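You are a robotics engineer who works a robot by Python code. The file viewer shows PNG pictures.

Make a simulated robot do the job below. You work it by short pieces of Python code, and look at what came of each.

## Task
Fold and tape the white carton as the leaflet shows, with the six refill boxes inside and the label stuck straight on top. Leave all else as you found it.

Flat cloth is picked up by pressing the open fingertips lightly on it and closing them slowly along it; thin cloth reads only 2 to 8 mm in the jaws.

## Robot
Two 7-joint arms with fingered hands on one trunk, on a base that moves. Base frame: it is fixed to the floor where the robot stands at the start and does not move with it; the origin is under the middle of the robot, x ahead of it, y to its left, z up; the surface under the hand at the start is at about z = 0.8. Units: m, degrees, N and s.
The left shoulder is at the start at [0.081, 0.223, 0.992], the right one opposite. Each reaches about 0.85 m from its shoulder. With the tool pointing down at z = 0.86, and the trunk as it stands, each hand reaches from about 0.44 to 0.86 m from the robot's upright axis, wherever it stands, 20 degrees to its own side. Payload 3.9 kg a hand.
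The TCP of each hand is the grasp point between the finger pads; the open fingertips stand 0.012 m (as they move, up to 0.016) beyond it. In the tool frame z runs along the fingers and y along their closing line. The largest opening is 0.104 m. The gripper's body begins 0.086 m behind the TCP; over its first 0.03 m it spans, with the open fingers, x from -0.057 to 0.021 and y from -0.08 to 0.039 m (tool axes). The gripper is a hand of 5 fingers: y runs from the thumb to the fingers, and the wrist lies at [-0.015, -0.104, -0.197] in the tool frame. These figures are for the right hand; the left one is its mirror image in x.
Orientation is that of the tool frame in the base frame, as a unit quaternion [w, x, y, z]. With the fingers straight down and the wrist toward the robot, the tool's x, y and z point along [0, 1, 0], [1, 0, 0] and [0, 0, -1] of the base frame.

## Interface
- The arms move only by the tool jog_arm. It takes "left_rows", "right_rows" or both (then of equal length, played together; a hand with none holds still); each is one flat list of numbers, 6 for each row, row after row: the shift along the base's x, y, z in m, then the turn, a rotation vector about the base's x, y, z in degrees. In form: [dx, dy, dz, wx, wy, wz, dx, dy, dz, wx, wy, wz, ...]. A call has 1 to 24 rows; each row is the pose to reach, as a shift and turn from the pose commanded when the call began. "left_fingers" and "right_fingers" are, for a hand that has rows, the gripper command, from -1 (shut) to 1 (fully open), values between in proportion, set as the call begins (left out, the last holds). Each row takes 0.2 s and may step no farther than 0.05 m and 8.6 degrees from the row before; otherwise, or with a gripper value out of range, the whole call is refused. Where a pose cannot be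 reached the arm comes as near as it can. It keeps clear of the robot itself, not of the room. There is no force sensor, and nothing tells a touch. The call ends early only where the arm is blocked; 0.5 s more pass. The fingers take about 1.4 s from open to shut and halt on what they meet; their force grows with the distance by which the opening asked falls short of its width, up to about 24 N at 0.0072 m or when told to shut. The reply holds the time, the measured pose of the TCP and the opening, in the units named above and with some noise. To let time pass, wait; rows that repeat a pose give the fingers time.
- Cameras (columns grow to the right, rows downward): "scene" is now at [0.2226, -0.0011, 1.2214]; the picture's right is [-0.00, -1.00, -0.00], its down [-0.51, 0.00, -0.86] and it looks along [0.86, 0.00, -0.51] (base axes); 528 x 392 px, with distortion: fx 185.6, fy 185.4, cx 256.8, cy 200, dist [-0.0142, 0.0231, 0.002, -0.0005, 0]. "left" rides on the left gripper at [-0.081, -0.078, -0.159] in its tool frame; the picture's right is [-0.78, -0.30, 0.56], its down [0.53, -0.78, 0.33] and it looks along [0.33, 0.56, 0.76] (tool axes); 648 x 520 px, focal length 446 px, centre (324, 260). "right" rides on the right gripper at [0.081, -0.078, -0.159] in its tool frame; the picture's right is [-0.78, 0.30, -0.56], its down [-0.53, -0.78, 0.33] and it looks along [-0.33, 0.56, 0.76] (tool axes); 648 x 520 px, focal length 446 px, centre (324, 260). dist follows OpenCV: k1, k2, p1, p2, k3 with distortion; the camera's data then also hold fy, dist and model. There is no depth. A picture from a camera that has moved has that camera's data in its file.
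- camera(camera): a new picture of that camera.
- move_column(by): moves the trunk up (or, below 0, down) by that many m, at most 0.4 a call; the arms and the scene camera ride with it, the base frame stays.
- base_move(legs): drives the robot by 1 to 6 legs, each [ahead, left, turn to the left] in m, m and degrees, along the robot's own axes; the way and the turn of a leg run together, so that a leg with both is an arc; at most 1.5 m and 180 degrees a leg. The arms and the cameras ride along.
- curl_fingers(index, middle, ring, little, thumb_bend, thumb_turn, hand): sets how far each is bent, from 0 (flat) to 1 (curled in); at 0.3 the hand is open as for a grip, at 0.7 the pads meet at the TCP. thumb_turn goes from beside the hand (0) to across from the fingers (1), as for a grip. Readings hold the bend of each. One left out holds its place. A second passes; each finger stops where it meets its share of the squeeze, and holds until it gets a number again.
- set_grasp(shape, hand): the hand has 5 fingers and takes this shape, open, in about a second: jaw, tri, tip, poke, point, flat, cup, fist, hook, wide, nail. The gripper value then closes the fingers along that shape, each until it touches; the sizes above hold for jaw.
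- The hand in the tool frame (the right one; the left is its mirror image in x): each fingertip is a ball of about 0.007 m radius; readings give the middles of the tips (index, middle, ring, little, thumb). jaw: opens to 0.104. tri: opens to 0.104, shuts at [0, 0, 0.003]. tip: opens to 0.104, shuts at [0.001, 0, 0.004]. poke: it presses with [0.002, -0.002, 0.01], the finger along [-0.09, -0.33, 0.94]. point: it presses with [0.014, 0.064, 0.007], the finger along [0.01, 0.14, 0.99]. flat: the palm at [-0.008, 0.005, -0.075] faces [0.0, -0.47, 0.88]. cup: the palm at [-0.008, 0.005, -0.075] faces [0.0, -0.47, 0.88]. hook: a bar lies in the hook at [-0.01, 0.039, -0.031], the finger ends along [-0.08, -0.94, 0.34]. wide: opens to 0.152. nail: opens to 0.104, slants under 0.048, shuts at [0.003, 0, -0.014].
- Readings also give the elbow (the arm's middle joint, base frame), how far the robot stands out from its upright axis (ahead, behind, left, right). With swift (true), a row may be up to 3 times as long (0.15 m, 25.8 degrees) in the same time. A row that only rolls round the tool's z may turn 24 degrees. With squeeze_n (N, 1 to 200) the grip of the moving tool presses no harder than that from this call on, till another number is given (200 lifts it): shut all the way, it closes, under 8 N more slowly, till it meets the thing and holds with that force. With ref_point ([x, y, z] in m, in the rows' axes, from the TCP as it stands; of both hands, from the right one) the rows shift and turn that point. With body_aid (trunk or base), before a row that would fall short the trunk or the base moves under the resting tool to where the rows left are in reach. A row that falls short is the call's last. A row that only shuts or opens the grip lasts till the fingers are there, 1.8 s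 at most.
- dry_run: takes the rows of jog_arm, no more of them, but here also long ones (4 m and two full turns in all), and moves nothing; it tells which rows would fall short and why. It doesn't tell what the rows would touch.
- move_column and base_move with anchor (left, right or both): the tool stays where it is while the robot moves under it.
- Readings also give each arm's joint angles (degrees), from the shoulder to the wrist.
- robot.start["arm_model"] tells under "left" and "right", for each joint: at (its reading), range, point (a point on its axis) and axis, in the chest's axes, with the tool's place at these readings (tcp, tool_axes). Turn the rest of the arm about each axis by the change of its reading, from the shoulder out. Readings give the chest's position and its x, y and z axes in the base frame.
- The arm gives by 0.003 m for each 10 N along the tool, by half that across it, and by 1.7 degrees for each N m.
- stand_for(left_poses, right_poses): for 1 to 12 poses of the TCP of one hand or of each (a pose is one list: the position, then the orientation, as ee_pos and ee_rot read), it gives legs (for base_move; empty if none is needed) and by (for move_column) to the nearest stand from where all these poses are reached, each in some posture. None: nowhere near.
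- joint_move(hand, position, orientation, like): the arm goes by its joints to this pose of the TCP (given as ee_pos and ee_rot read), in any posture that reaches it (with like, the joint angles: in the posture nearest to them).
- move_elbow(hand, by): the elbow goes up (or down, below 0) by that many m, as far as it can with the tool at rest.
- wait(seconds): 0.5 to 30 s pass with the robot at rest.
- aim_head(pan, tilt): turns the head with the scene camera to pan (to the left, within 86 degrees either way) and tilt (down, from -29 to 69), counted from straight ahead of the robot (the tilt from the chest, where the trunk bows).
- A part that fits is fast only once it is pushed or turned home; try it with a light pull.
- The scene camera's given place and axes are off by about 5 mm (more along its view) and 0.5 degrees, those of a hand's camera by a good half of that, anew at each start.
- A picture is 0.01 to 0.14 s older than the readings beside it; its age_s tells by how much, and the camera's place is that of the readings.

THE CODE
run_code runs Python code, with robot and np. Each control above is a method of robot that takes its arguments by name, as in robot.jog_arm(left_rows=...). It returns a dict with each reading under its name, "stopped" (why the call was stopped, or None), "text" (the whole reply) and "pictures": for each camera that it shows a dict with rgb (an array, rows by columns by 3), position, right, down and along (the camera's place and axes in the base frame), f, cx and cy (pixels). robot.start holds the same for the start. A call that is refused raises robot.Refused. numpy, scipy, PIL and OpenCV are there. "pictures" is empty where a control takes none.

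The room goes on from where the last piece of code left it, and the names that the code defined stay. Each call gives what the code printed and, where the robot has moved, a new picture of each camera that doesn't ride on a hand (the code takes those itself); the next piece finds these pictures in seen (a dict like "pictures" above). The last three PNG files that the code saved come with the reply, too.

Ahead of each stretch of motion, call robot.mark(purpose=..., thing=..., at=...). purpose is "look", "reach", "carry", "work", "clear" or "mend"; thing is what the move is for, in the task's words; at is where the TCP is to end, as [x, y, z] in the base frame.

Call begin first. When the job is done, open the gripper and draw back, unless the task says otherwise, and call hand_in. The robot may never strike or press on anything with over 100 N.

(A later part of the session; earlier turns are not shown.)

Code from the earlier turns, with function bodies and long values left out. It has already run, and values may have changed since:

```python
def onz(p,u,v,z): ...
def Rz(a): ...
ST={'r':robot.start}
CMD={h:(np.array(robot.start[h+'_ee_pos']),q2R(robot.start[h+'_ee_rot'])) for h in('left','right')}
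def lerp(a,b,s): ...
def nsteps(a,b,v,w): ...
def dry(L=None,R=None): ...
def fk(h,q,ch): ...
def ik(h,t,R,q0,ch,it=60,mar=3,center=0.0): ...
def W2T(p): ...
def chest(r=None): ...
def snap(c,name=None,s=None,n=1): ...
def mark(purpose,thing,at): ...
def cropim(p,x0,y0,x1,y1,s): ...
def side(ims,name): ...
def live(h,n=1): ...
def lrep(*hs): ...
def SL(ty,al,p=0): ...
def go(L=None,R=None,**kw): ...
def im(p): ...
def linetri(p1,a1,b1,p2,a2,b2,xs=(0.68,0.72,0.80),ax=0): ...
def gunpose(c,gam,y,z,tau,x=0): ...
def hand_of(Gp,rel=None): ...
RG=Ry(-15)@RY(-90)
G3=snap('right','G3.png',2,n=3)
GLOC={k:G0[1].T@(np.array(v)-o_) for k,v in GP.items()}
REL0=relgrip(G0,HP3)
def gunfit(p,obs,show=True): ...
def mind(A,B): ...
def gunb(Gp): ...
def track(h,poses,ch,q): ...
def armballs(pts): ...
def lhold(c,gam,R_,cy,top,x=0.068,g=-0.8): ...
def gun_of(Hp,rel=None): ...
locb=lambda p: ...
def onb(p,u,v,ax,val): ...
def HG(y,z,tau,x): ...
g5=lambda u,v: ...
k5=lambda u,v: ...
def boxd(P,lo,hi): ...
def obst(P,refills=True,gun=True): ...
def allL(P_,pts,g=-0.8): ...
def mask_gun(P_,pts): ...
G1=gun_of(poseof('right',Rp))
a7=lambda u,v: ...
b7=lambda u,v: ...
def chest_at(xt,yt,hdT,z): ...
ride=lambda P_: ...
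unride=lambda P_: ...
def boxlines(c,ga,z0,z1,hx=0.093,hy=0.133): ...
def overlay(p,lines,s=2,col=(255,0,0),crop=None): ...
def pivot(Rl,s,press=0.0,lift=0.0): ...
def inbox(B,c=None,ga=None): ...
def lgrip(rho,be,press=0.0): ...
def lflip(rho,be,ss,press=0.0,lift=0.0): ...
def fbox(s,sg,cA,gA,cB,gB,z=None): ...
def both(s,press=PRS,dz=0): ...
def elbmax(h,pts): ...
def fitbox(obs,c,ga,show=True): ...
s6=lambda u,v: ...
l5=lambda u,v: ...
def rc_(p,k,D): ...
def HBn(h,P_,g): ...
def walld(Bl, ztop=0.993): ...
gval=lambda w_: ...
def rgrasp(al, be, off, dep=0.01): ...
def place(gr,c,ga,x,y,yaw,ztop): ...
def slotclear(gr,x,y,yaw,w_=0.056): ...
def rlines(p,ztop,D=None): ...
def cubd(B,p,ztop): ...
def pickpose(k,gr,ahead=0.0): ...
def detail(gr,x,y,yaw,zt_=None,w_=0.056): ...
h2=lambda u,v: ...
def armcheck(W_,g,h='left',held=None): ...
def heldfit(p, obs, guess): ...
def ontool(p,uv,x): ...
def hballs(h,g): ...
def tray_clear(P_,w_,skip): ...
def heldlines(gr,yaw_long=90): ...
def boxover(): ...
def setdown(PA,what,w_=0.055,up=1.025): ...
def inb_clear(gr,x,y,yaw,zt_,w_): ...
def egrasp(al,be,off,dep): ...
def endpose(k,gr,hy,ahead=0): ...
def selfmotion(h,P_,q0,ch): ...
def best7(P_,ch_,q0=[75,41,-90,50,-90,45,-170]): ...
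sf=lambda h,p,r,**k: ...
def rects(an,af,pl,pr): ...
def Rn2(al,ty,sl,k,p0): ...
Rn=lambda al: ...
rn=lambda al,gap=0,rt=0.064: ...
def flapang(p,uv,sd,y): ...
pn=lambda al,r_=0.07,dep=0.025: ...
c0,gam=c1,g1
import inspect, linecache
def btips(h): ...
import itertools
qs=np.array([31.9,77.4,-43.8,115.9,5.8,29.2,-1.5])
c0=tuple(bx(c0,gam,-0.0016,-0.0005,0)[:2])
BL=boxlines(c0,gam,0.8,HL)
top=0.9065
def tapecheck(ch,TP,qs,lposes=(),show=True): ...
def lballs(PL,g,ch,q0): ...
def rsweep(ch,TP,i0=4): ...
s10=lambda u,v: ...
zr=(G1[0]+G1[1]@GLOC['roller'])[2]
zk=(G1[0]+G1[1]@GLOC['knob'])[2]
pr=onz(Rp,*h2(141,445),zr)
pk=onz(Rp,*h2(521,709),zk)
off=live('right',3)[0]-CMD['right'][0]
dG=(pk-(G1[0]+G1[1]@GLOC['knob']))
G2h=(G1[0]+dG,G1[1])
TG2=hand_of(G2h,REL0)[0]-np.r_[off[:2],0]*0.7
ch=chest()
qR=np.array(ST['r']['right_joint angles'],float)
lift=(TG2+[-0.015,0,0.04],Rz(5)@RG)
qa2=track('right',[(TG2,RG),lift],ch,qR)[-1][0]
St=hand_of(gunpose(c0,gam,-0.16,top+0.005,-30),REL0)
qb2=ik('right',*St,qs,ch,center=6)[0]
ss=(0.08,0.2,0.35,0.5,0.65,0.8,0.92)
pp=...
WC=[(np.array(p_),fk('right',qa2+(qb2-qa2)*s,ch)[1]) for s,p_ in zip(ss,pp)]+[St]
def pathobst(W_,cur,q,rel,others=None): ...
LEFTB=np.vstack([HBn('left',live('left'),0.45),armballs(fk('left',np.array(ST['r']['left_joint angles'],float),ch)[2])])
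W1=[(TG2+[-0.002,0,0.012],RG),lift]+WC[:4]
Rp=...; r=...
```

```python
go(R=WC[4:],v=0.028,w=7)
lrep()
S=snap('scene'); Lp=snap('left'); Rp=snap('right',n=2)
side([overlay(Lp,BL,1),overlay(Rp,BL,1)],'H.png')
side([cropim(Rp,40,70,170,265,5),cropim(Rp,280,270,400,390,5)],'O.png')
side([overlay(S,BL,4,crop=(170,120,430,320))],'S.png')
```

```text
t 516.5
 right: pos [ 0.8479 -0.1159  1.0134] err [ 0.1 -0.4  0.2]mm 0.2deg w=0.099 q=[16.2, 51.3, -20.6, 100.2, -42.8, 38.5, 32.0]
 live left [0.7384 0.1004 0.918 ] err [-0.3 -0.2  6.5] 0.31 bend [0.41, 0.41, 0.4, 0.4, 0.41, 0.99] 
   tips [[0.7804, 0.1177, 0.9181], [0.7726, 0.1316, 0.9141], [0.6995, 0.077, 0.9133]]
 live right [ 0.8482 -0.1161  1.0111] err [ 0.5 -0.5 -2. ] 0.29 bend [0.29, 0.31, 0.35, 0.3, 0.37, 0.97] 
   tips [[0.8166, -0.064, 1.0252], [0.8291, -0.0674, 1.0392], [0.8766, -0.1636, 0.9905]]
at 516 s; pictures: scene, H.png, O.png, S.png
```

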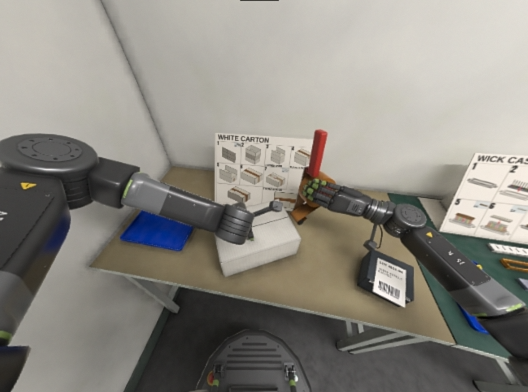

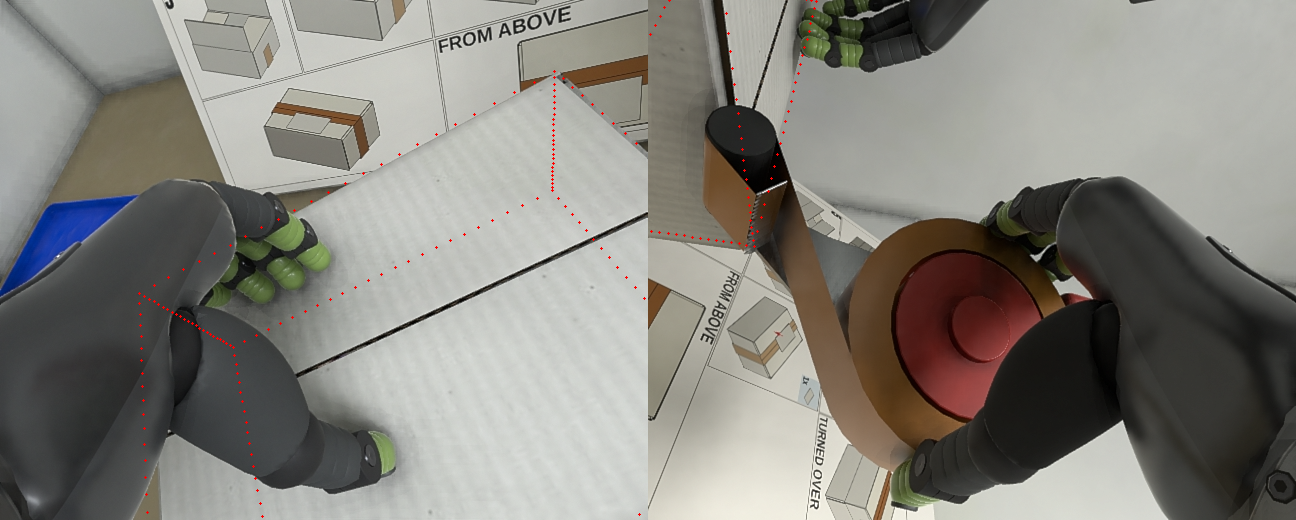

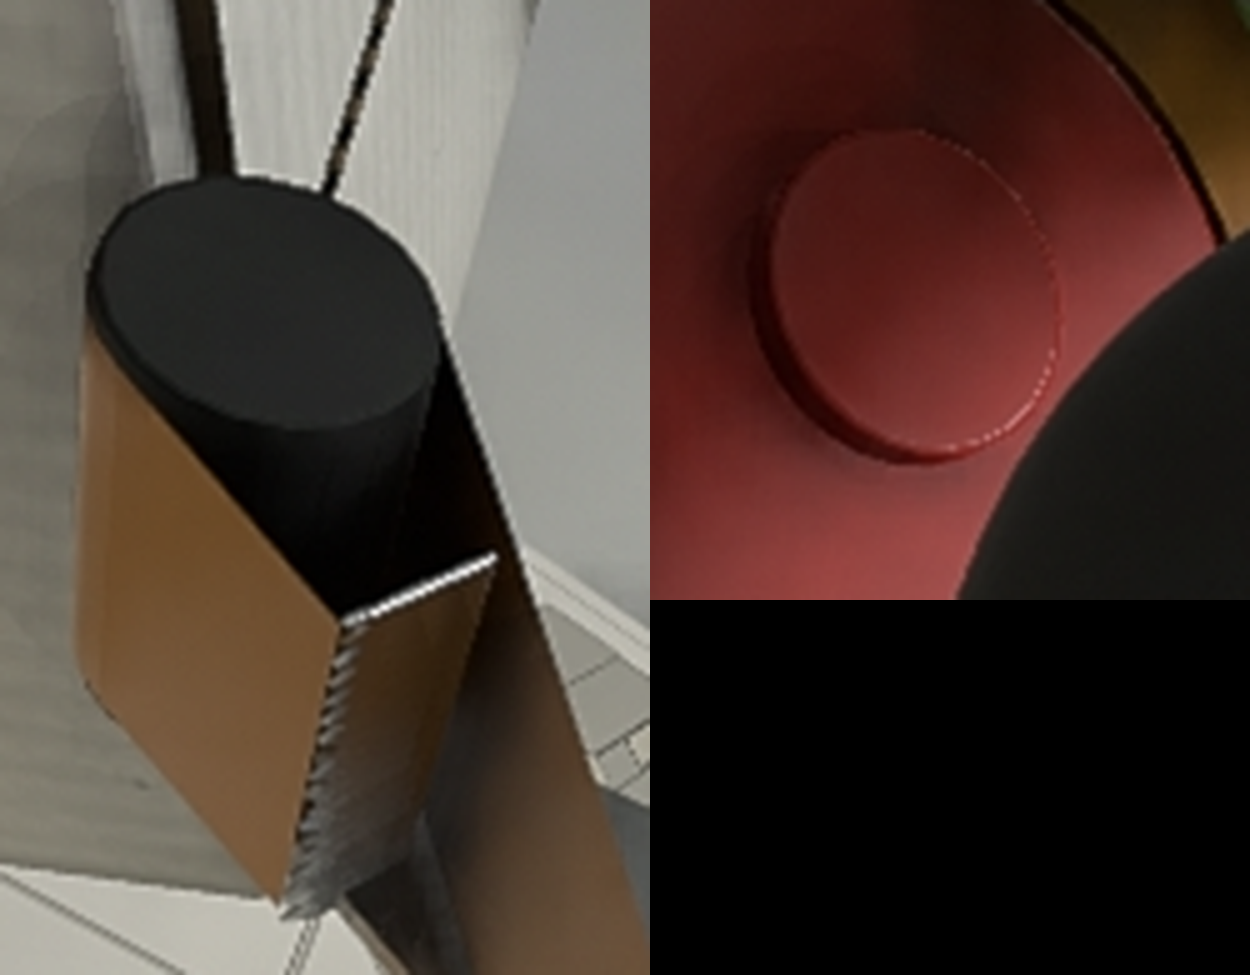

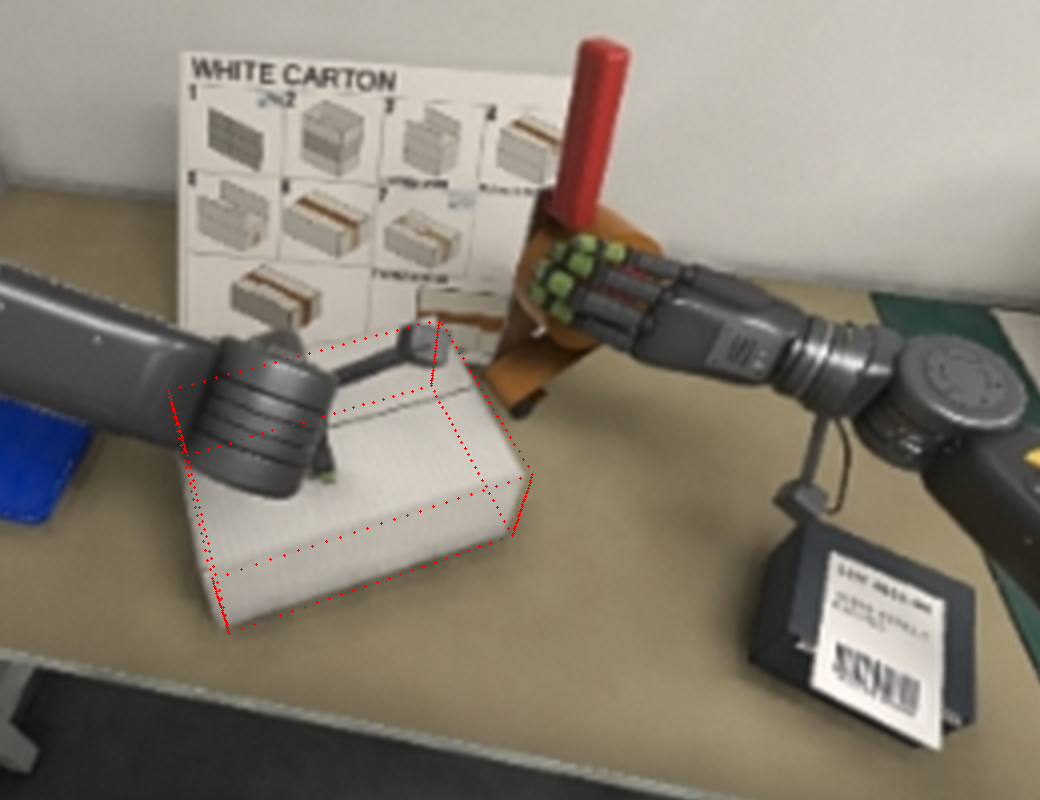

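```python
Gn,REL=gunfit(Rp,dict(roller=g5(265,303),btip=g5(343,622),bbot=g5(283,916),broot=g5(496,555),knob=k5(914,290)))
print('roller',locb(Gn[0]),'axis',(Rz(-gam)@Gn[1][:,2]).round(3),'n',(Rz(-gam)@Gn[1][:,0]).round(3))
OFF=live('right',4)[0]-CMD['right'][0]; print('OFF',OFF.round(4))
print('seam by left',[locb(onz(Lp,*uv,0.9075)) for uv in((298,376),(647,214))])
print('seam tri',[locb(p) for p in linetri(Lp,(298,376),(647,214),Rp,g5(328,192),(785-648,2),xs=(-0.12,0.0,0.05),ax=1)])
print('flap end edge',onb(Rp,*g5(236,172),2,0.908),onb(Rp,*g5(218,2),2,0.908),'wall top',onb(Rp,*g5(152,180),2,0.901),onb(Rp,*g5(118,5),2,0.901))
ch=chest(); qR=np.array(ST['r']['right_joint angles'],float)
DISP=(np.array([0.6875,-0.3435]),-20.8)
def dispd(B):
    o=np.array([0.759,-0.310,0]); lb=np.c_[(B[:,:3]-o)@Rz(-20.8),B[:,3]]; return boxd(lb,(-0.11,-0.125,0.8),(0,0,0.871))
K1=[(-0.152,top-0.015,-30),(-0.150,top-0.048,-30),(-0.1412,top-0.050,-30),(-0.1412,top-0.008,-29),(-0.139,top+0.003,-28),(-0.134,top+0.008,-27),(-0.126,top+0.0095,-26),(-0.08,top+0.0085,-20)]
P1=[HG(*k,0) for k in K1]
LEFTB=np.vstack([HBn('left',live('left'),0.45),armballs(fk('left',np.array(ST['r']['left_joint angles'],float),ch)[2])])
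_=pathobst(P1,CMD['right'],qR,REL,LEFTB)
print([round(dispd(HBn('right',p,0.8))*1000) for p in P1])
r=dry(R=P1)
```

```text
gun shift mm [ 4.3  1.2 -4.4] turn deg (n,l,a) [-4.2 -8.5  1.2] res [ 0.8 -0.4 -0.5 -0.4 -0.1 -0.2 -0.5  1.1  0.4 -0.2]
roller [-0.0134 -0.1554  0.9077] axis [-0.986 -0.018  0.163] n [-0.149  0.516 -0.843]
OFF [ 0.0005 -0.0005 -0.002 ]
seam by left [array([-0.0029,  0.0444,  0.9075]), array([-0.0025, -0.1137,  0.9075])]
seam tri [array([-0.0011, -0.2303,  0.905 ]), array([-0.001 , -0.0928,  0.9041]), array([-0.001 , -0.0355,  0.9037])]
flap end edge [-0.0422 -0.1467  0.908 ] [-0.0576 -0.146   0.908 ] wall top [-0.0365 -0.144   0.901 ] [-0.0541 -0.145   0.901 ]
0 2 [ 10  43 -15  97 -41  43  16] e0 {'table': 77, 'label': 16, 'wall': -491, 'leaf': 66, 'back': 230, 'box': 7, 'left': 121}
1 2 [  9  40 -15  92 -40  46  11] e0 {'table': 44, 'label': -14, 'wall': -471, 'leaf': 58, 'back': 235, 'box': 5, 'left': 125}
2 1 [  9  40 -16  93 -40  45  11] e0 {'table': 42, 'label': -8, 'wall': -464, 'leaf': 61, 'back': 239, 'box': -4, 'left': 122}
3 2 [ 11  45 -17 100 -41  40  17] e0 {'table': 64, 'label': 6, 'wall': -483, 'leaf': 68, 'back': 240, 'box': -4, 'left': 107}
4 1 [ 12  46 -18 102 -41  38  19] e0 {'table': 100, 'label': 40, 'wall': -489, 'leaf': 80, 'back': 242, 'box': -4, 'left': 100}
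5 1 [ 12  47 -19 104 -42  36  20] e0 {'table': 105, 'label': 48, 'wall': -493, 'leaf': 85, 'back': 246, 'box': -2, 'left': 91}
6 1 [ 13  48 -20 106 -44  33  21] e0 {'table': 106, 'label': 54, 'wall': -494, 'leaf': 90, 'back': 251, 'box': 0, 'left': 81}
7 2 [ 19  51 -34 115 -54  20  28] e0 {'table': 105, 'label': 70, 'wall': -501, 'leaf': 104, 'back': 265, 'box': -1, 'left': 23}
[22, 12, 17, 33, 44, 52, 58, 89]
every row is in reach
right fingertips at the last pose, as now bent (base frame): [[0.735, -0.207, 1.032], [0.742, -0.212, 1.048], [0.742, -0.22, 1.063], [0.722, -0.222, 1.082], [0.767, -0.324, 1.021]]
at 516 s; pictures: scene
```

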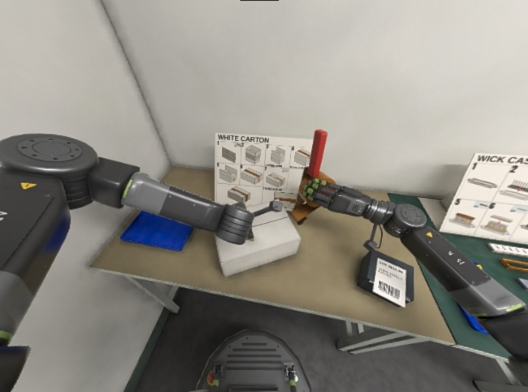

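```python
print('flap end z',onb(Rp,*g5(236,172),1,-0.128),onb(Rp,*g5(218,2),1,-0.128),'wall top',onb(Rp,*g5(152,180),1,-0.1325),onb(Rp,*g5(118,5),1,-0.1325), 'cam',locb(Rp['position']))
print(W2T(ST['r']['right_elbow']))
def dispd(B):
    o=np.array([0.759,-0.310,0]); lb=np.c_[(B[:,:3]-o)@Rz(-20.8),B[:,3]]; return min(boxd(lb,(-0.11,-0.125,0.8),(0,0,0.871)),boxd(lb,(-0.145,-0.1,0.868),(-0.02,-0.015,0.873)))
q=qR.copy()
for P_ in P1:
    q,ep,er,pts=ik('right',*P_,q,ch,center=0); A=armballs(pts); print(q.round(),pts[3].round(3),pts[5].round(3),round(dispd(A)*1000),round(boxd(A,(0.558,-2,0.7),(1.2,0.62,0.86))*1000))
```

```text
flap end z [-0.0228 -0.128   0.9023] [-0.041  -0.128   0.9025] wall top [-0.0242 -0.1325  0.897 ] [-0.0423 -0.1325  0.8966] cam [-0.1843 -0.2831  0.9496]
[ 0.476  -0.4505  1.0238]
[ 10.  43. -15.  97. -41.  43.  16.] [ 0.453 -0.425  0.986] [ 0.733 -0.309  0.996] 73 83
[  9.  40. -15.  92. -41.  46.  12.] [ 0.448 -0.412  0.973] [ 0.732 -0.307  0.962] 49 62
[  9.  39. -15.  93. -41.  45.  12.] [ 0.446 -0.41   0.971] [ 0.728 -0.3    0.96 ] 47 60
[ 10.  44. -16. 100. -42.  40.  18.] [ 0.454 -0.428  0.989] [ 0.727 -0.298  1.006] 80 89
[ 11.  45. -17. 102. -43.  38.  20.] [ 0.457 -0.434  0.996] [ 0.725 -0.294  1.02 ] 90 98
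[ 12.  46. -18. 104. -45.  37.  21.] [ 0.459 -0.437  1.   ] [ 0.722 -0.288  1.028] 96 103
[ 12.  47. -19. 106. -46.  34.  22.] [ 0.461 -0.438  1.002] [ 0.717 -0.28   1.032] 99 106
[ 18.  50. -32. 115. -57.  21.  30.] [ 0.479 -0.446  1.02 ] [ 0.688 -0.228  1.049] 115 122
at 516 s; pictures: none, as the robot has not moved
```

```python
XS=-0.001
K1=[(-0.152,top-0.015,-30),(-0.150,top-0.049,-30),(-0.1405,top-0.051,-30)]
P1=[HG(*k,XS) for k in K1]
mark('work','tape on the top seam',P1[-1][0])
go(R=P1,v=[0.015,0.012,0.005],w=4)
S=snap('scene'); Lp=snap('left'); Rp=snap('right',n=2)
side([overlay(Lp,BL,1),overlay(Rp,BL,1)],'H.png')
side([cropim(Rp,40,70,170,265,5),cropim(Rp,280,270,400,390,5)],'O.png')
side([overlay(S,BL,5,crop=(200,150,430,320))],'S.png')
print('roller',locb(gun_of(live('right',3))[0])); lrep('left','right')
```

```text
t 518.8
 right: pos [ 0.8358 -0.1047  0.9614] err [ 1.4 -1.4  0.1]mm 0.7deg w=0.0987 q=[7.9, 39.9, -15.1, 94.7, -41.7, 44.2, 11.7]
roller [ 0.0005 -0.1436  0.8567]
 live left [0.739  0.1003 0.9182] err [ 0.2 -0.4  6.7] 0.33 bend [0.41, 0.4, 0.4, 0.4, 0.4, 0.99] 
   tips [[0.781, 0.1176, 0.9182], [0.7748, 0.1315, 0.9144], [0.6977, 0.0772, 0.9139]]
 live right [ 0.8371 -0.1047  0.9613] err [ 2.6 -1.4 -0. ] 0.77 bend [0.29, 0.31, 0.35, 0.3, 0.37, 0.98] 
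   tips [[0.8047, -0.0526, 0.973], [0.8149, -0.0572, 0.987], [0.8682, -0.1523, 0.9449]]
at 519 s; pictures: scene, H.png, O.png, S.png
```

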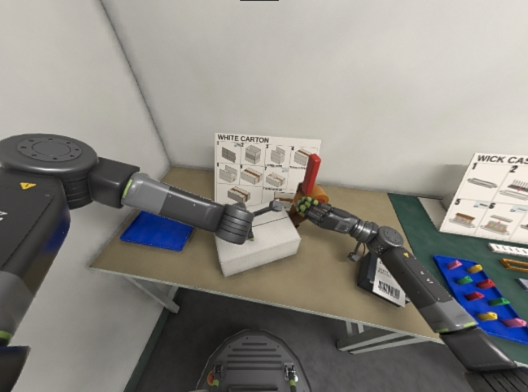

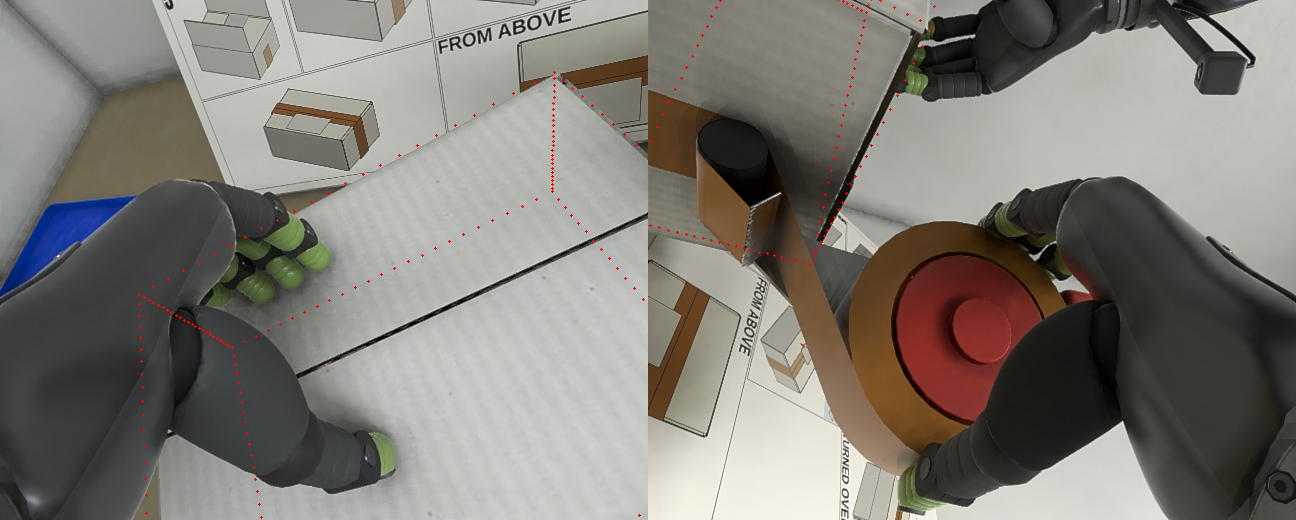

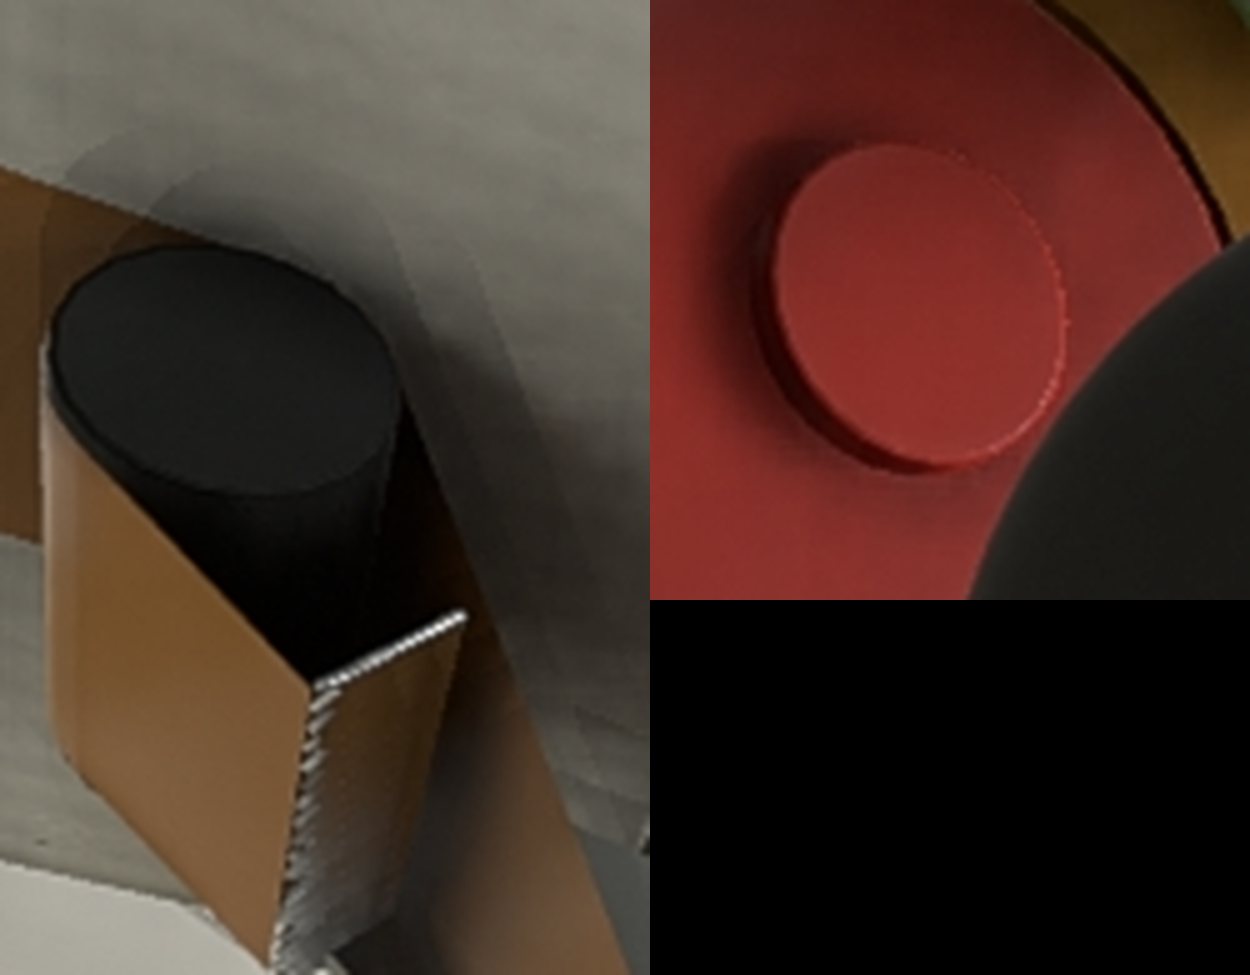

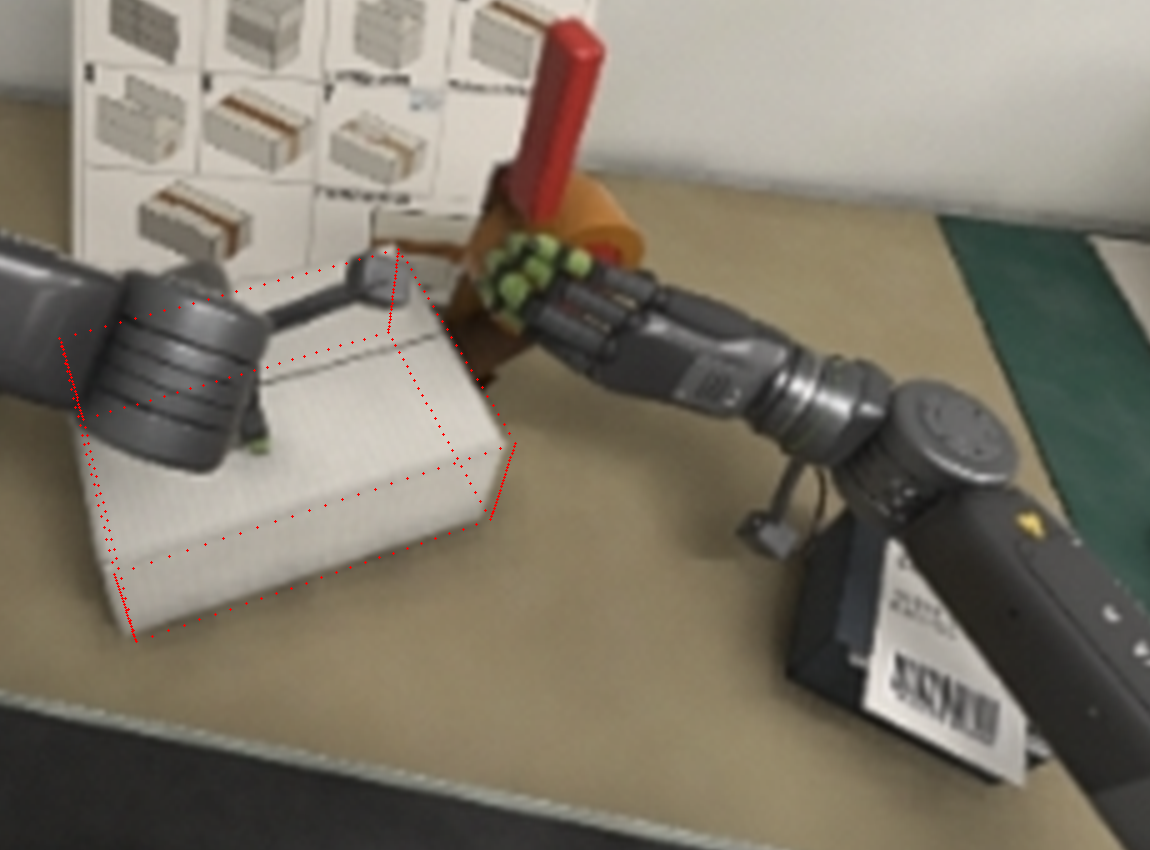

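```python
Gn,RELn=gunfit(Rp,dict(roller=g5(226,369),btip=g5(314,686),bbot=g5(272,968),broot=g5(466,614),knob=k5(919,302)))
print('roller',locb(Gn[0]),'axis',(Rz(-gam)@Gn[1][:,2]).round(3),'n',(Rz(-gam)@Gn[1][:,0]).round(3))
print('old leg near edge',onb(Rp,*g5(2,167),1,-0.1325),onb(Rp,*g5(230,245),1,-0.1325),'far edge',onb(Rp,*g5(20,537),1,-0.1325))
print('flap edge',onb(Rp,915-648,48,1,-0.128),onb(Rp,830-648,228,1,-0.128))
```

```text
gun shift mm [ 3.1  1.  -5.4] turn deg (n,l,a) [-3.3 -7.6 -1.1] res [ 0.1 -0.8  0.   0.   0.2  0.3 -0.2  0.6 -0.1 -0.1]
roller [ 0.0032 -0.1485  0.8557] axis [-1.     0.002 -0.017] n [ 0.016  0.454 -0.891]
old leg near edge [-0.0168 -0.1325  0.8358] [-0.017  -0.1325  0.8519] far edge [ 0.0337 -0.1325  0.8373]
flap edge [-0.0797 -0.128   0.9038] [ 0.052  -0.128   0.9064]
at 519 s; pictures: none, as the robot has not moved
```

```python
top=0.905
K2=[(-0.1405,top-0.008,-29),(-0.1385,top+0.002,-28),(-0.134,top+0.0075,-27),(-0.126,top+0.009,-26),(-0.078,top+0.0085,-20)]
P2=[HG(*k,XS) for k in K2]
mark('work','tape on the top seam',P2[-1][0])
go(R=P2,v=0.006,w=3)
S=snap('scene'); Lp=snap('left'); Rp=snap('right',n=2)
side([im(Lp),im(Rp)],'H.png')
side([cropim(Rp,40,70,170,265,5),cropim(Rp,280,270,400,390,5)],'O.png')
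side([overlay(S,BL,6,crop=(190,130,390,300))],'S.png')
print('roller',locb(gun_of(live('right',3))[0])); lrep('left','right')
```

```text
t 524.1
 right: pos [ 0.794  -0.0321  1.0296] err [-0.6  0.1  1. ]mm 0.3deg w=0.0987 q=[17.4, 50.5, -31.7, 115.8, -57.5, 20.7, 30.5]
roller [-0.0011 -0.0771  0.9159]
 live left [0.7398 0.1009 0.9183] err [1.1 0.2 6.8] 0.52 bend [0.41, 0.4, 0.4, 0.4, 0.42, 0.99] 
   tips [[0.7818, 0.1181, 0.9182], [0.7755, 0.1331, 0.9135], [0.6986, 0.0773, 0.9148]]
 live right [ 0.7951 -0.0323  1.0288] err [ 0.5 -0.   0.2] 0.29 bend [0.29, 0.31, 0.35, 0.3, 0.37, 0.97] 
   tips [[0.7623, 0.0211, 1.0317], [0.7703, 0.0179, 1.0474], [0.8266, -0.0812, 1.0199]]
at 524 s; pictures: scene, H.png, O.png, S.png
```

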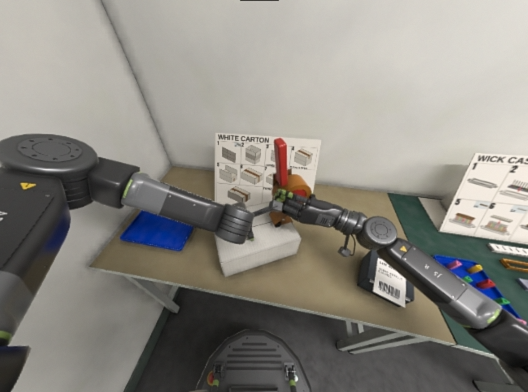

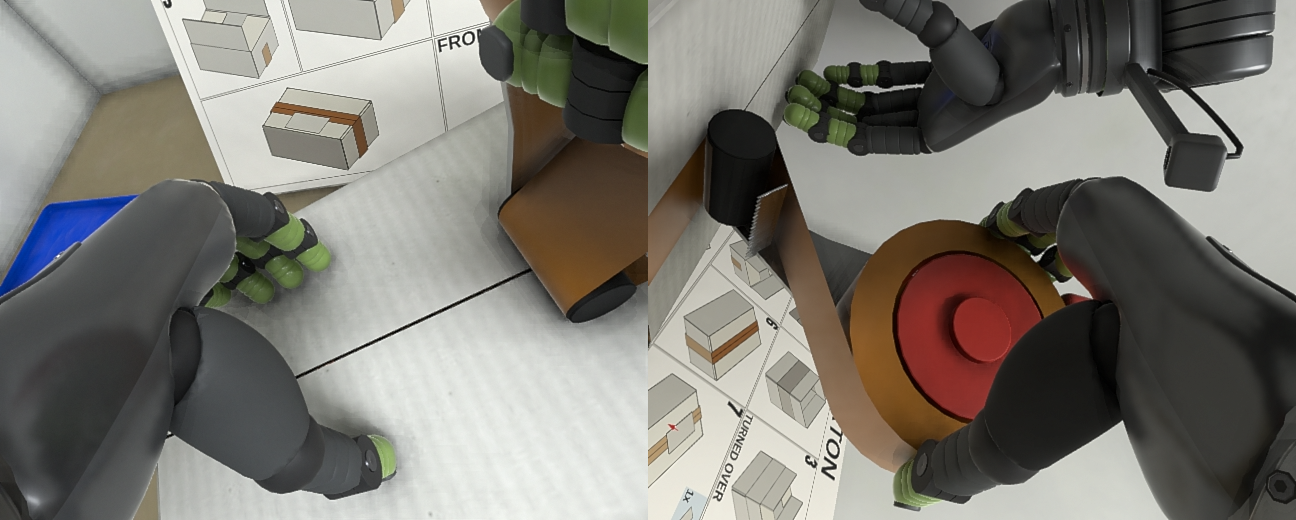

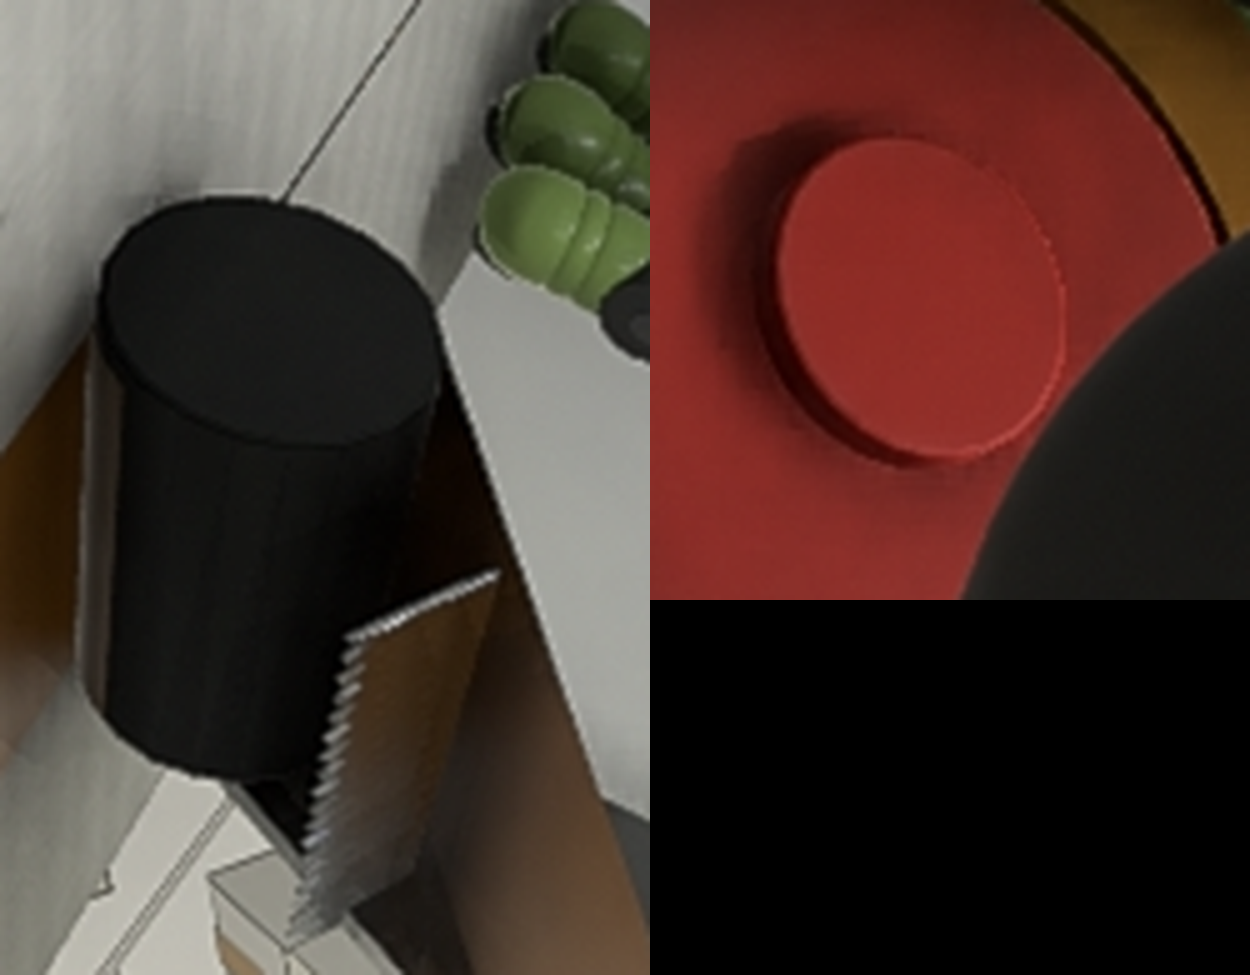

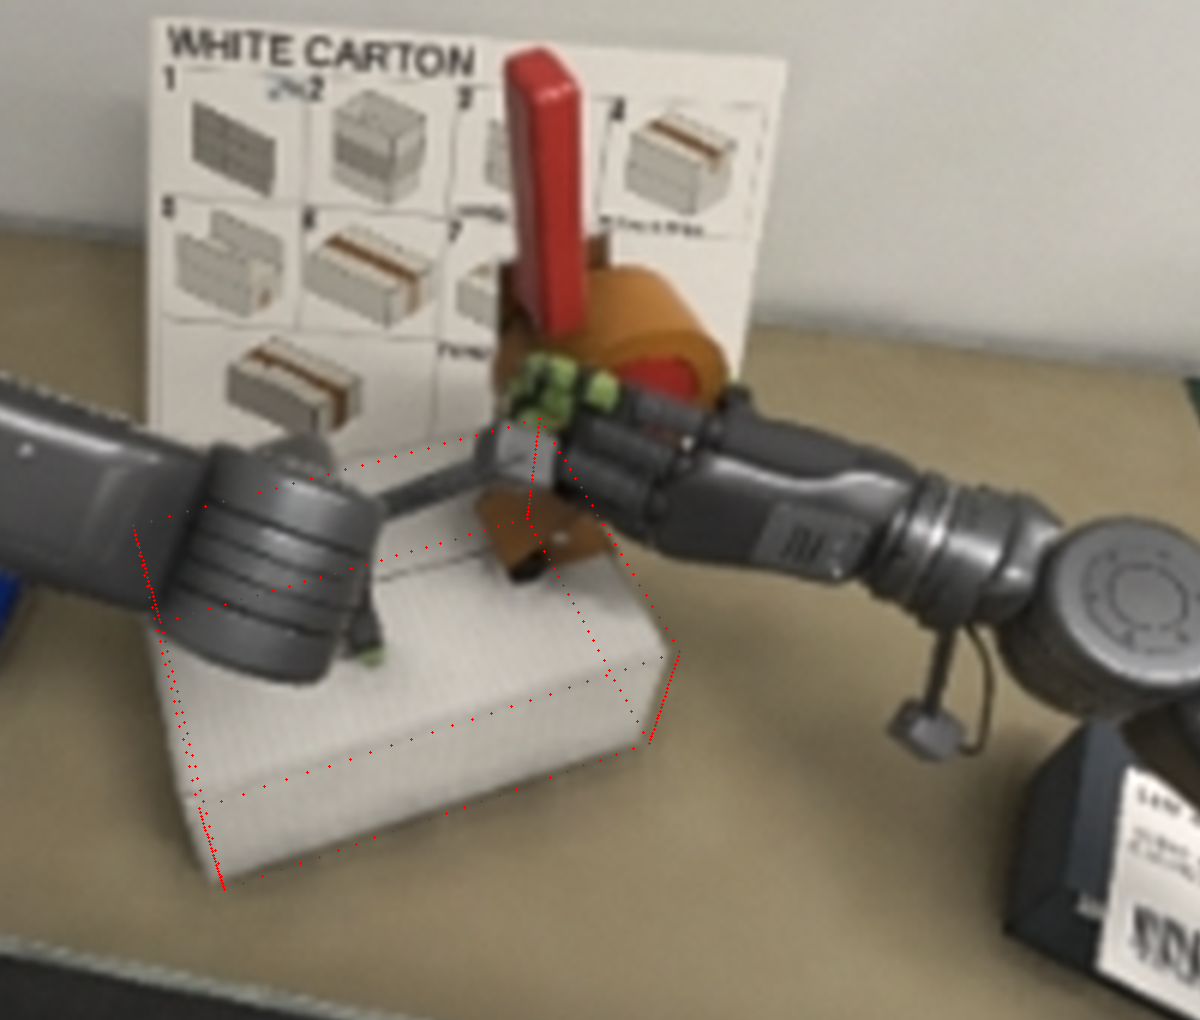

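```python
side([cropim(Rp,0,90,130,320,4),cropim(Lp,480,160,648,350,4)],'H.png')
Gn,RELn=gunfit(Rp,dict(roller=g5(270,321),btip=g5(348,637),bbot=g5(287,935),broot=g5(498,574),knob=k5(921,298)))
print('roller',locb(Gn[0]),'axis',(Rz(-gam)@Gn[1][:,2]).round(3),'n',(Rz(-gam)@Gn[1][:,0]).round(3))
print('seam by left',[locb(onz(Lp,*uv,0.906)) for uv in((299,377),(529,270))],'roller ends by left',locb(onz(Lp,604,299,0.917)))
ch=chest(); qR=np.array(ST['r']['right_joint angles'],float); qL=np.array(ST['r']['left_joint angles'],float); print(qR,qL)
K3=[(-0.02,top+0.0085,-6),(0.05,top+0.0085,12),(0.115,top+0.0085,31),(0.128,top+0.0085,35),(0.1355,top+0.006,37),(0.139,top,37),(0.140,top-0.008,37),(0.1385,top-0.02,37),(0.1385,top-0.058,37),(0.1395,top-0.058,22),(0.141,top-0.058,8),(0.152,top-0.058,6),(0.175,top-0.05,14),(0.195,top-0.03,26)]
P3=[HG(*k,XS) for k in K3]
def rsweep2(P3,q,center=0):
    cur=CMD['right']; H_=[];A_=[]; info=[]
    for P_ in P3:
        k=nsteps(cur,P_,0.015,4)
        for j in range(k):
            p=lerp(cur,P_,(j+1)/k); q,ep,er,pts=ik('right',*p,q,ch,center=center)
            H_+=[HBn('right',p,0.8),gunb(gun_of(p))]; A_.append(armballs(pts))
        info.append((q.round().astype(int).tolist(),round(ep*1000+er,1),pts[3].round(2).tolist(),pts[5].round(2).tolist())); cur=P_
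    return np.vstack(H_),np.vstack(A_),info
H_,A_,info=rsweep2(P3,qR,3)
for i_ in info: print(i_)
r=dry(R=P3)
```

```text
gun shift mm [ 3.3  0.7 -4.5] turn deg (n,l,a) [-4.7 -7.9  1.1] res [ 0.5 -0.1 -0.5 -0.1 -0.1 -0.2 -0.1  0.5  0.3 -0.2]
roller [ 0.     -0.0781  0.9167] axis [-1.     0.01  -0.003] n [ 0.006  0.345 -0.939]
seam by left [array([-0.0014,  0.0443,  0.906 ]), array([-0.0009, -0.0657,  0.906 ])] roller ends by left [-0.0279 -0.0785  0.917 ]
[ 17.4  50.5 -31.7 115.8 -57.5  20.7  30.5] [  93.5   20.1 -116.2  114.8 -139.7   78.7  -47.3]
([78, 54, -105, 126, -42, -18, 23], np.float64(0.0), [0.6, -0.43, 1.17], [0.64, -0.14, 1.08])
([79, 31, -103, 129, 0, -45, -24], np.float64(0.0), [0.66, -0.32, 1.16], [0.58, -0.03, 1.11])
([72, 6, -96, 119, 13, -71, -48], np.float64(0.0), [0.66, -0.18, 1.12], [0.51, 0.08, 1.12])
([70, 1, -95, 116, 14, -75, -53], np.float64(0.0), [0.66, -0.15, 1.11], [0.5, 0.11, 1.12])
([69, -2, -95, 114, 13, -77, -55], np.float64(0.0), [0.65, -0.14, 1.1], [0.49, 0.12, 1.12])
([67, -2, -95, 113, 12, -77, -56], np.float64(0.0), [0.65, -0.14, 1.09], [0.49, 0.12, 1.11])
([65, -2, -94, 112, 11, -76, -57], np.float64(0.0), [0.64, -0.14, 1.08], [0.49, 0.12, 1.11])
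([63, -1, -95, 112, 8, -75, -58], np.float64(0.0), [0.64, -0.14, 1.07], [0.49, 0.12, 1.09])
([54, 0, -94, 108, 2, -72, -62], np.float64(0.0), [0.61, -0.15, 1.03], [0.49, 0.12, 1.06])
([47, 9, -86, 115, -2, -60, -60], np.float64(0.0), [0.6, -0.21, 1.0], [0.52, 0.08, 1.05])
([40, 17, -78, 118, -3, -45, -56], np.float64(0.0), [0.57, -0.26, 0.98], [0.54, 0.03, 1.04])
([38, 16, -78, 117, -4, -44, -55], np.float64(0.0), [0.56, -0.26, 0.97], [0.54, 0.04, 1.04])
([41, 7, -80, 114, -3, -55, -60], np.float64(0.0), [0.57, -0.2, 0.97], [0.51, 0.08, 1.06])
([45, -4, -84, 108, -1, -69, -67], np.float64(0.0), [0.58, -0.14, 0.99], [0.48, 0.14, 1.08])
right hand would fall short: row 2, 3, 4, 5, 6, 7, 8, 9, 10, 11, 12, 13, 14 (row 2: the arm would meet the other arm; short by 0.092 m and 15.0 degrees; another posture of the arm reaches the last pose; with body_aid the robot looks for a place from which the rows are in reach)
right fingertips at the last pose, as now bent (base frame): [[0.661, 0.137, 0.944], [0.665, 0.146, 0.959], [0.662, 0.152, 0.976], [0.639, 0.161, 0.987], [0.686, 0.049, 1.023]]
at 524 s; pictures: scene, H.png
```

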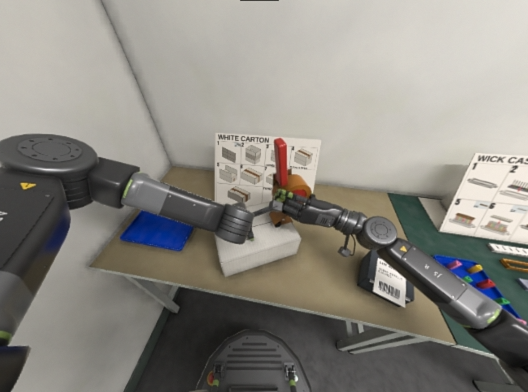

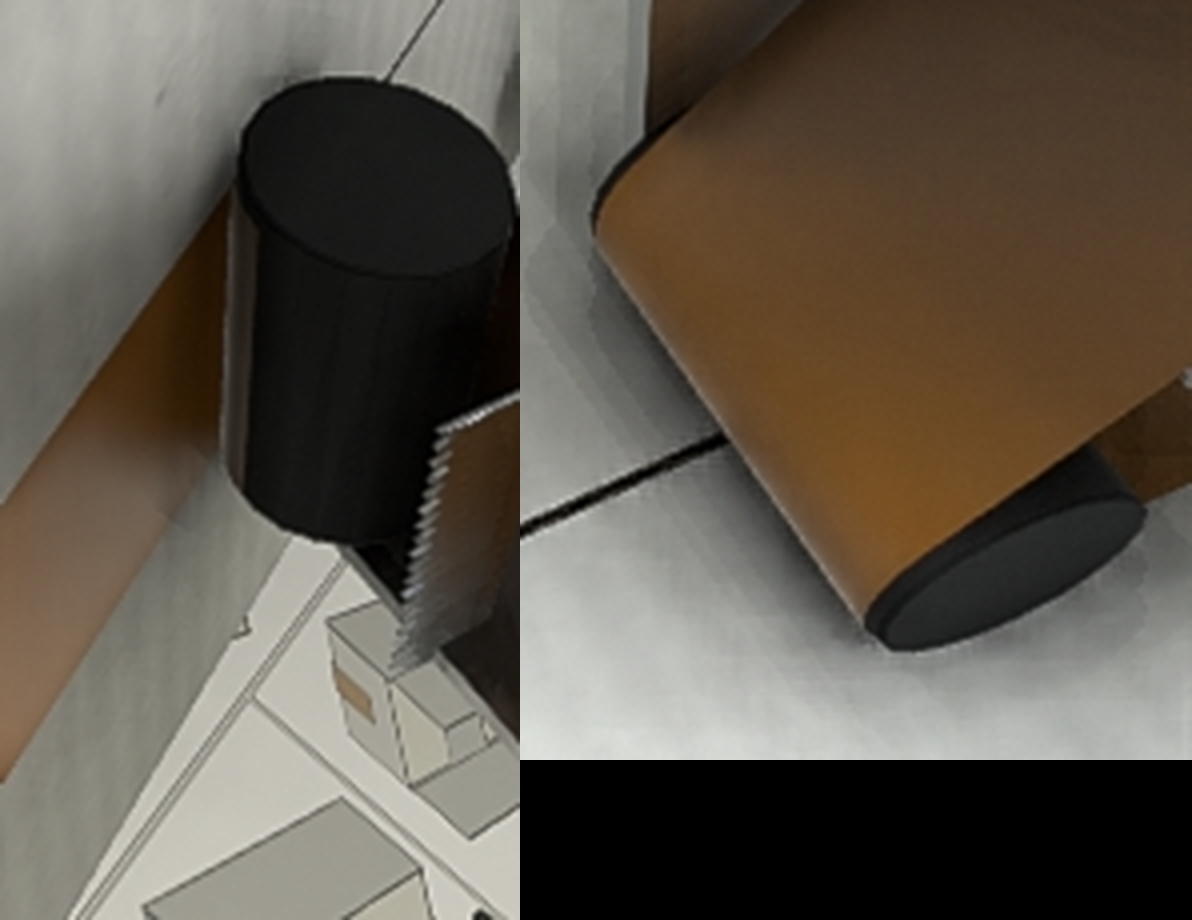

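```python
REL=RELn
P3=[HG(*k,XS) for k in K3]
H_,A_,info=rsweep2(P3,qR,3)
out=[]
for dty,sl,p,cy,x in itertools.product((-25,-14,0,12),(10,22,32),(-38,-45,-52),(0.05,0.075,0.095),(0.074,0.078)):
    PL=lhold(c0,gam,SL(gam+dty,sl,p),cy,top,x); Bh=HBn('left',PL,-0.8)
    q,e,pts=track('left',[PL],ch,qL)[0]
    q2,ep,er,pts2=ik('left',*PL,np.array([110,20,-125,75,-55,55,-130.]),ch,mar=5)
    lb=np.array([locb(b[:3]) for b in Bh]); low=np.sort(lb[:,2]-Bh[:,3])[:3]-top
    if e<1: out.append((round(1000*min(mind(H_,Bh),mind(A_,Bh))),round(1000*min(mind(H_,armballs(pts)),mind(A_,armballs(pts)))),round(1000*min(mind(H_,armballs(pts2)),mind(A_,armballs(pts2)))),dty,sl,p,cy,x,q.round().astype(int).tolist(),round(obst(Bh,False,False)['leaf']*1000),(low*1000).round().tolist()))
out.sort(key=lambda o:-min(o[0],o[1]+10))
for o in out[:14]: print(o)
out.sort(key=lambda o:-min(o[0],o[2]))
print()
for o in out[:14]: print(o)
```

```text
(21, -11, 14, 0, 10, -45, 0.095, 0.078, [83, 30, -93, 72, -82, 77, -121], 106, [1.0, 1.0, 3.0])
(23, -11, 16, 12, 10, -45, 0.095, 0.078, [82, 33, -93, 77, -85, 74, -107], 112, [1.0, 1.0, 3.0])
(17, -12, 8, 0, 10, -38, 0.095, 0.078, [84, 33, -94, 80, -89, 72, -113], 114, [1.0, 2.0, 5.0])
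(17, -12, 13, 0, 10, -45, 0.095, 0.074, [83, 30, -93, 73, -82, 76, -120], 110, [1.0, 1.0, 3.0])
(19, -12, 15, 12, 10, -45, 0.095, 0.074, [82, 33, -93, 78, -85, 74, -106], 115, [1.0, 1.0, 3.0])
(12, -13, 9, -14, 10, -38, 0.095, 0.074, [84, 31, -95, 78, -87, 74, -129], 114, [1.0, 2.0, 5.0])
(16, -13, 11, -14, 10, -38, 0.095, 0.078, [84, 30, -94, 77, -87, 74, -130], 111, [1.0, 2.0, 5.0])
(13, -14, 6, 0, 10, -38, 0.095, 0.074, [84, 33, -95, 82, -90, 72, -113], 117, [1.0, 2.0, 5.0])
(21, -14, 11, 12, 22, -45, 0.095, 0.078, [78, 38, -89, 82, -84, 64, -110], 111, [1.0, 3.0, 4.0])
(17, -15, 11, -14, 10, -45, 0.095, 0.074, [83, 27, -93, 68, -81, 80, -135], 107, [1.0, 1.0, 3.0])
(21, -15, 13, -14, 10, -45, 0.095, 0.078, [83, 26, -93, 67, -81, 80, -136], 103, [1.0, 1.0, 3.0])
(18, -15, 5, 12, 10, -38, 0.095, 0.078, [84, 34, -95, 84, -91, 71, -99], 119, [1.0, 2.0, 5.0])
(17, -15, 9, 12, 22, -45, 0.095, 0.074, [78, 38, -89, 83, -84, 64, -109], 114, [1.0, 3.0, 4.0])
(13, -16, 8, -25, 10, -38, 0.095, 0.074, [84, 29, -94, 75, -86, 76, -141], 115, [1.0, 2.0, 5.0])

(23, -11, 16, 12, 10, -45, 0.095, 0.078, [82, 33, -93, 77, -85, 74, -107], 112, [1.0, 1.0, 3.0])
(19, -12, 15, 12, 10, -45, 0.095, 0.074, [82, 33, -93, 78, -85, 74, -106], 115, [1.0, 1.0, 3.0])
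(21, -11, 14, 0, 10, -45, 0.095, 0.078, [83, 30, -93, 72, -82, 77, -121], 106, [1.0, 1.0, 3.0])
(18, -16, 14, 0, 22, -45, 0.095, 0.078, [78, 34, -88, 76, -80, 68, -125], 107, [1.0, 3.0, 4.0])
(17, -12, 13, 0, 10, -45, 0.095, 0.074, [83, 30, -93, 73, -82, 76, -120], 110, [1.0, 1.0, 3.0])
(21, -15, 13, -14, 10, -45, 0.095, 0.078, [83, 26, -93, 67, -81, 80, -136], 103, [1.0, 1.0, 3.0])
(14, -17, 13, 0, 22, -45, 0.095, 0.074, [78, 35, -88, 77, -80, 68, -124], 110, [1.0, 3.0, 4.0])
(16, -19, 13, -14, 22, -45, 0.095, 0.078, [78, 30, -86, 69, -77, 75, -141], 106, [1.0, 3.0, 4.0])
(12, -19, 12, -14, 22, -45, 0.095, 0.074, [78, 31, -87, 70, -77, 75, -141], 109, [1.0, 3.0, 4.0])
(14, -24, 12, -25, 32, -38, 0.095, 0.078, [73, 34, -80, 72, -74, 71, -155], 111, [1.0, 2.0, 3.0])
(16, -13, 11, -14, 10, -38, 0.095, 0.078, [84, 30, -94, 77, -87, 74, -130], 111, [1.0, 2.0, 5.0])
(21, -14, 11, 12, 22, -45, 0.095, 0.078, [78, 38, -89, 82, -84, 64, -110], 111, [1.0, 3.0, 4.0])
(17, -15, 11, -14, 10, -45, 0.095, 0.074, [83, 27, -93, 68, -81, 80, -135], 107, [1.0, 1.0, 3.0])
(11, -16, 11, -14, 22, -38, 0.095, 0.078, [79, 34, -89, 78, -82, 67, -135], 114, [1.0, 4.0, 4.0])
at 524 s; pictures: none, as the robot has not moved
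```

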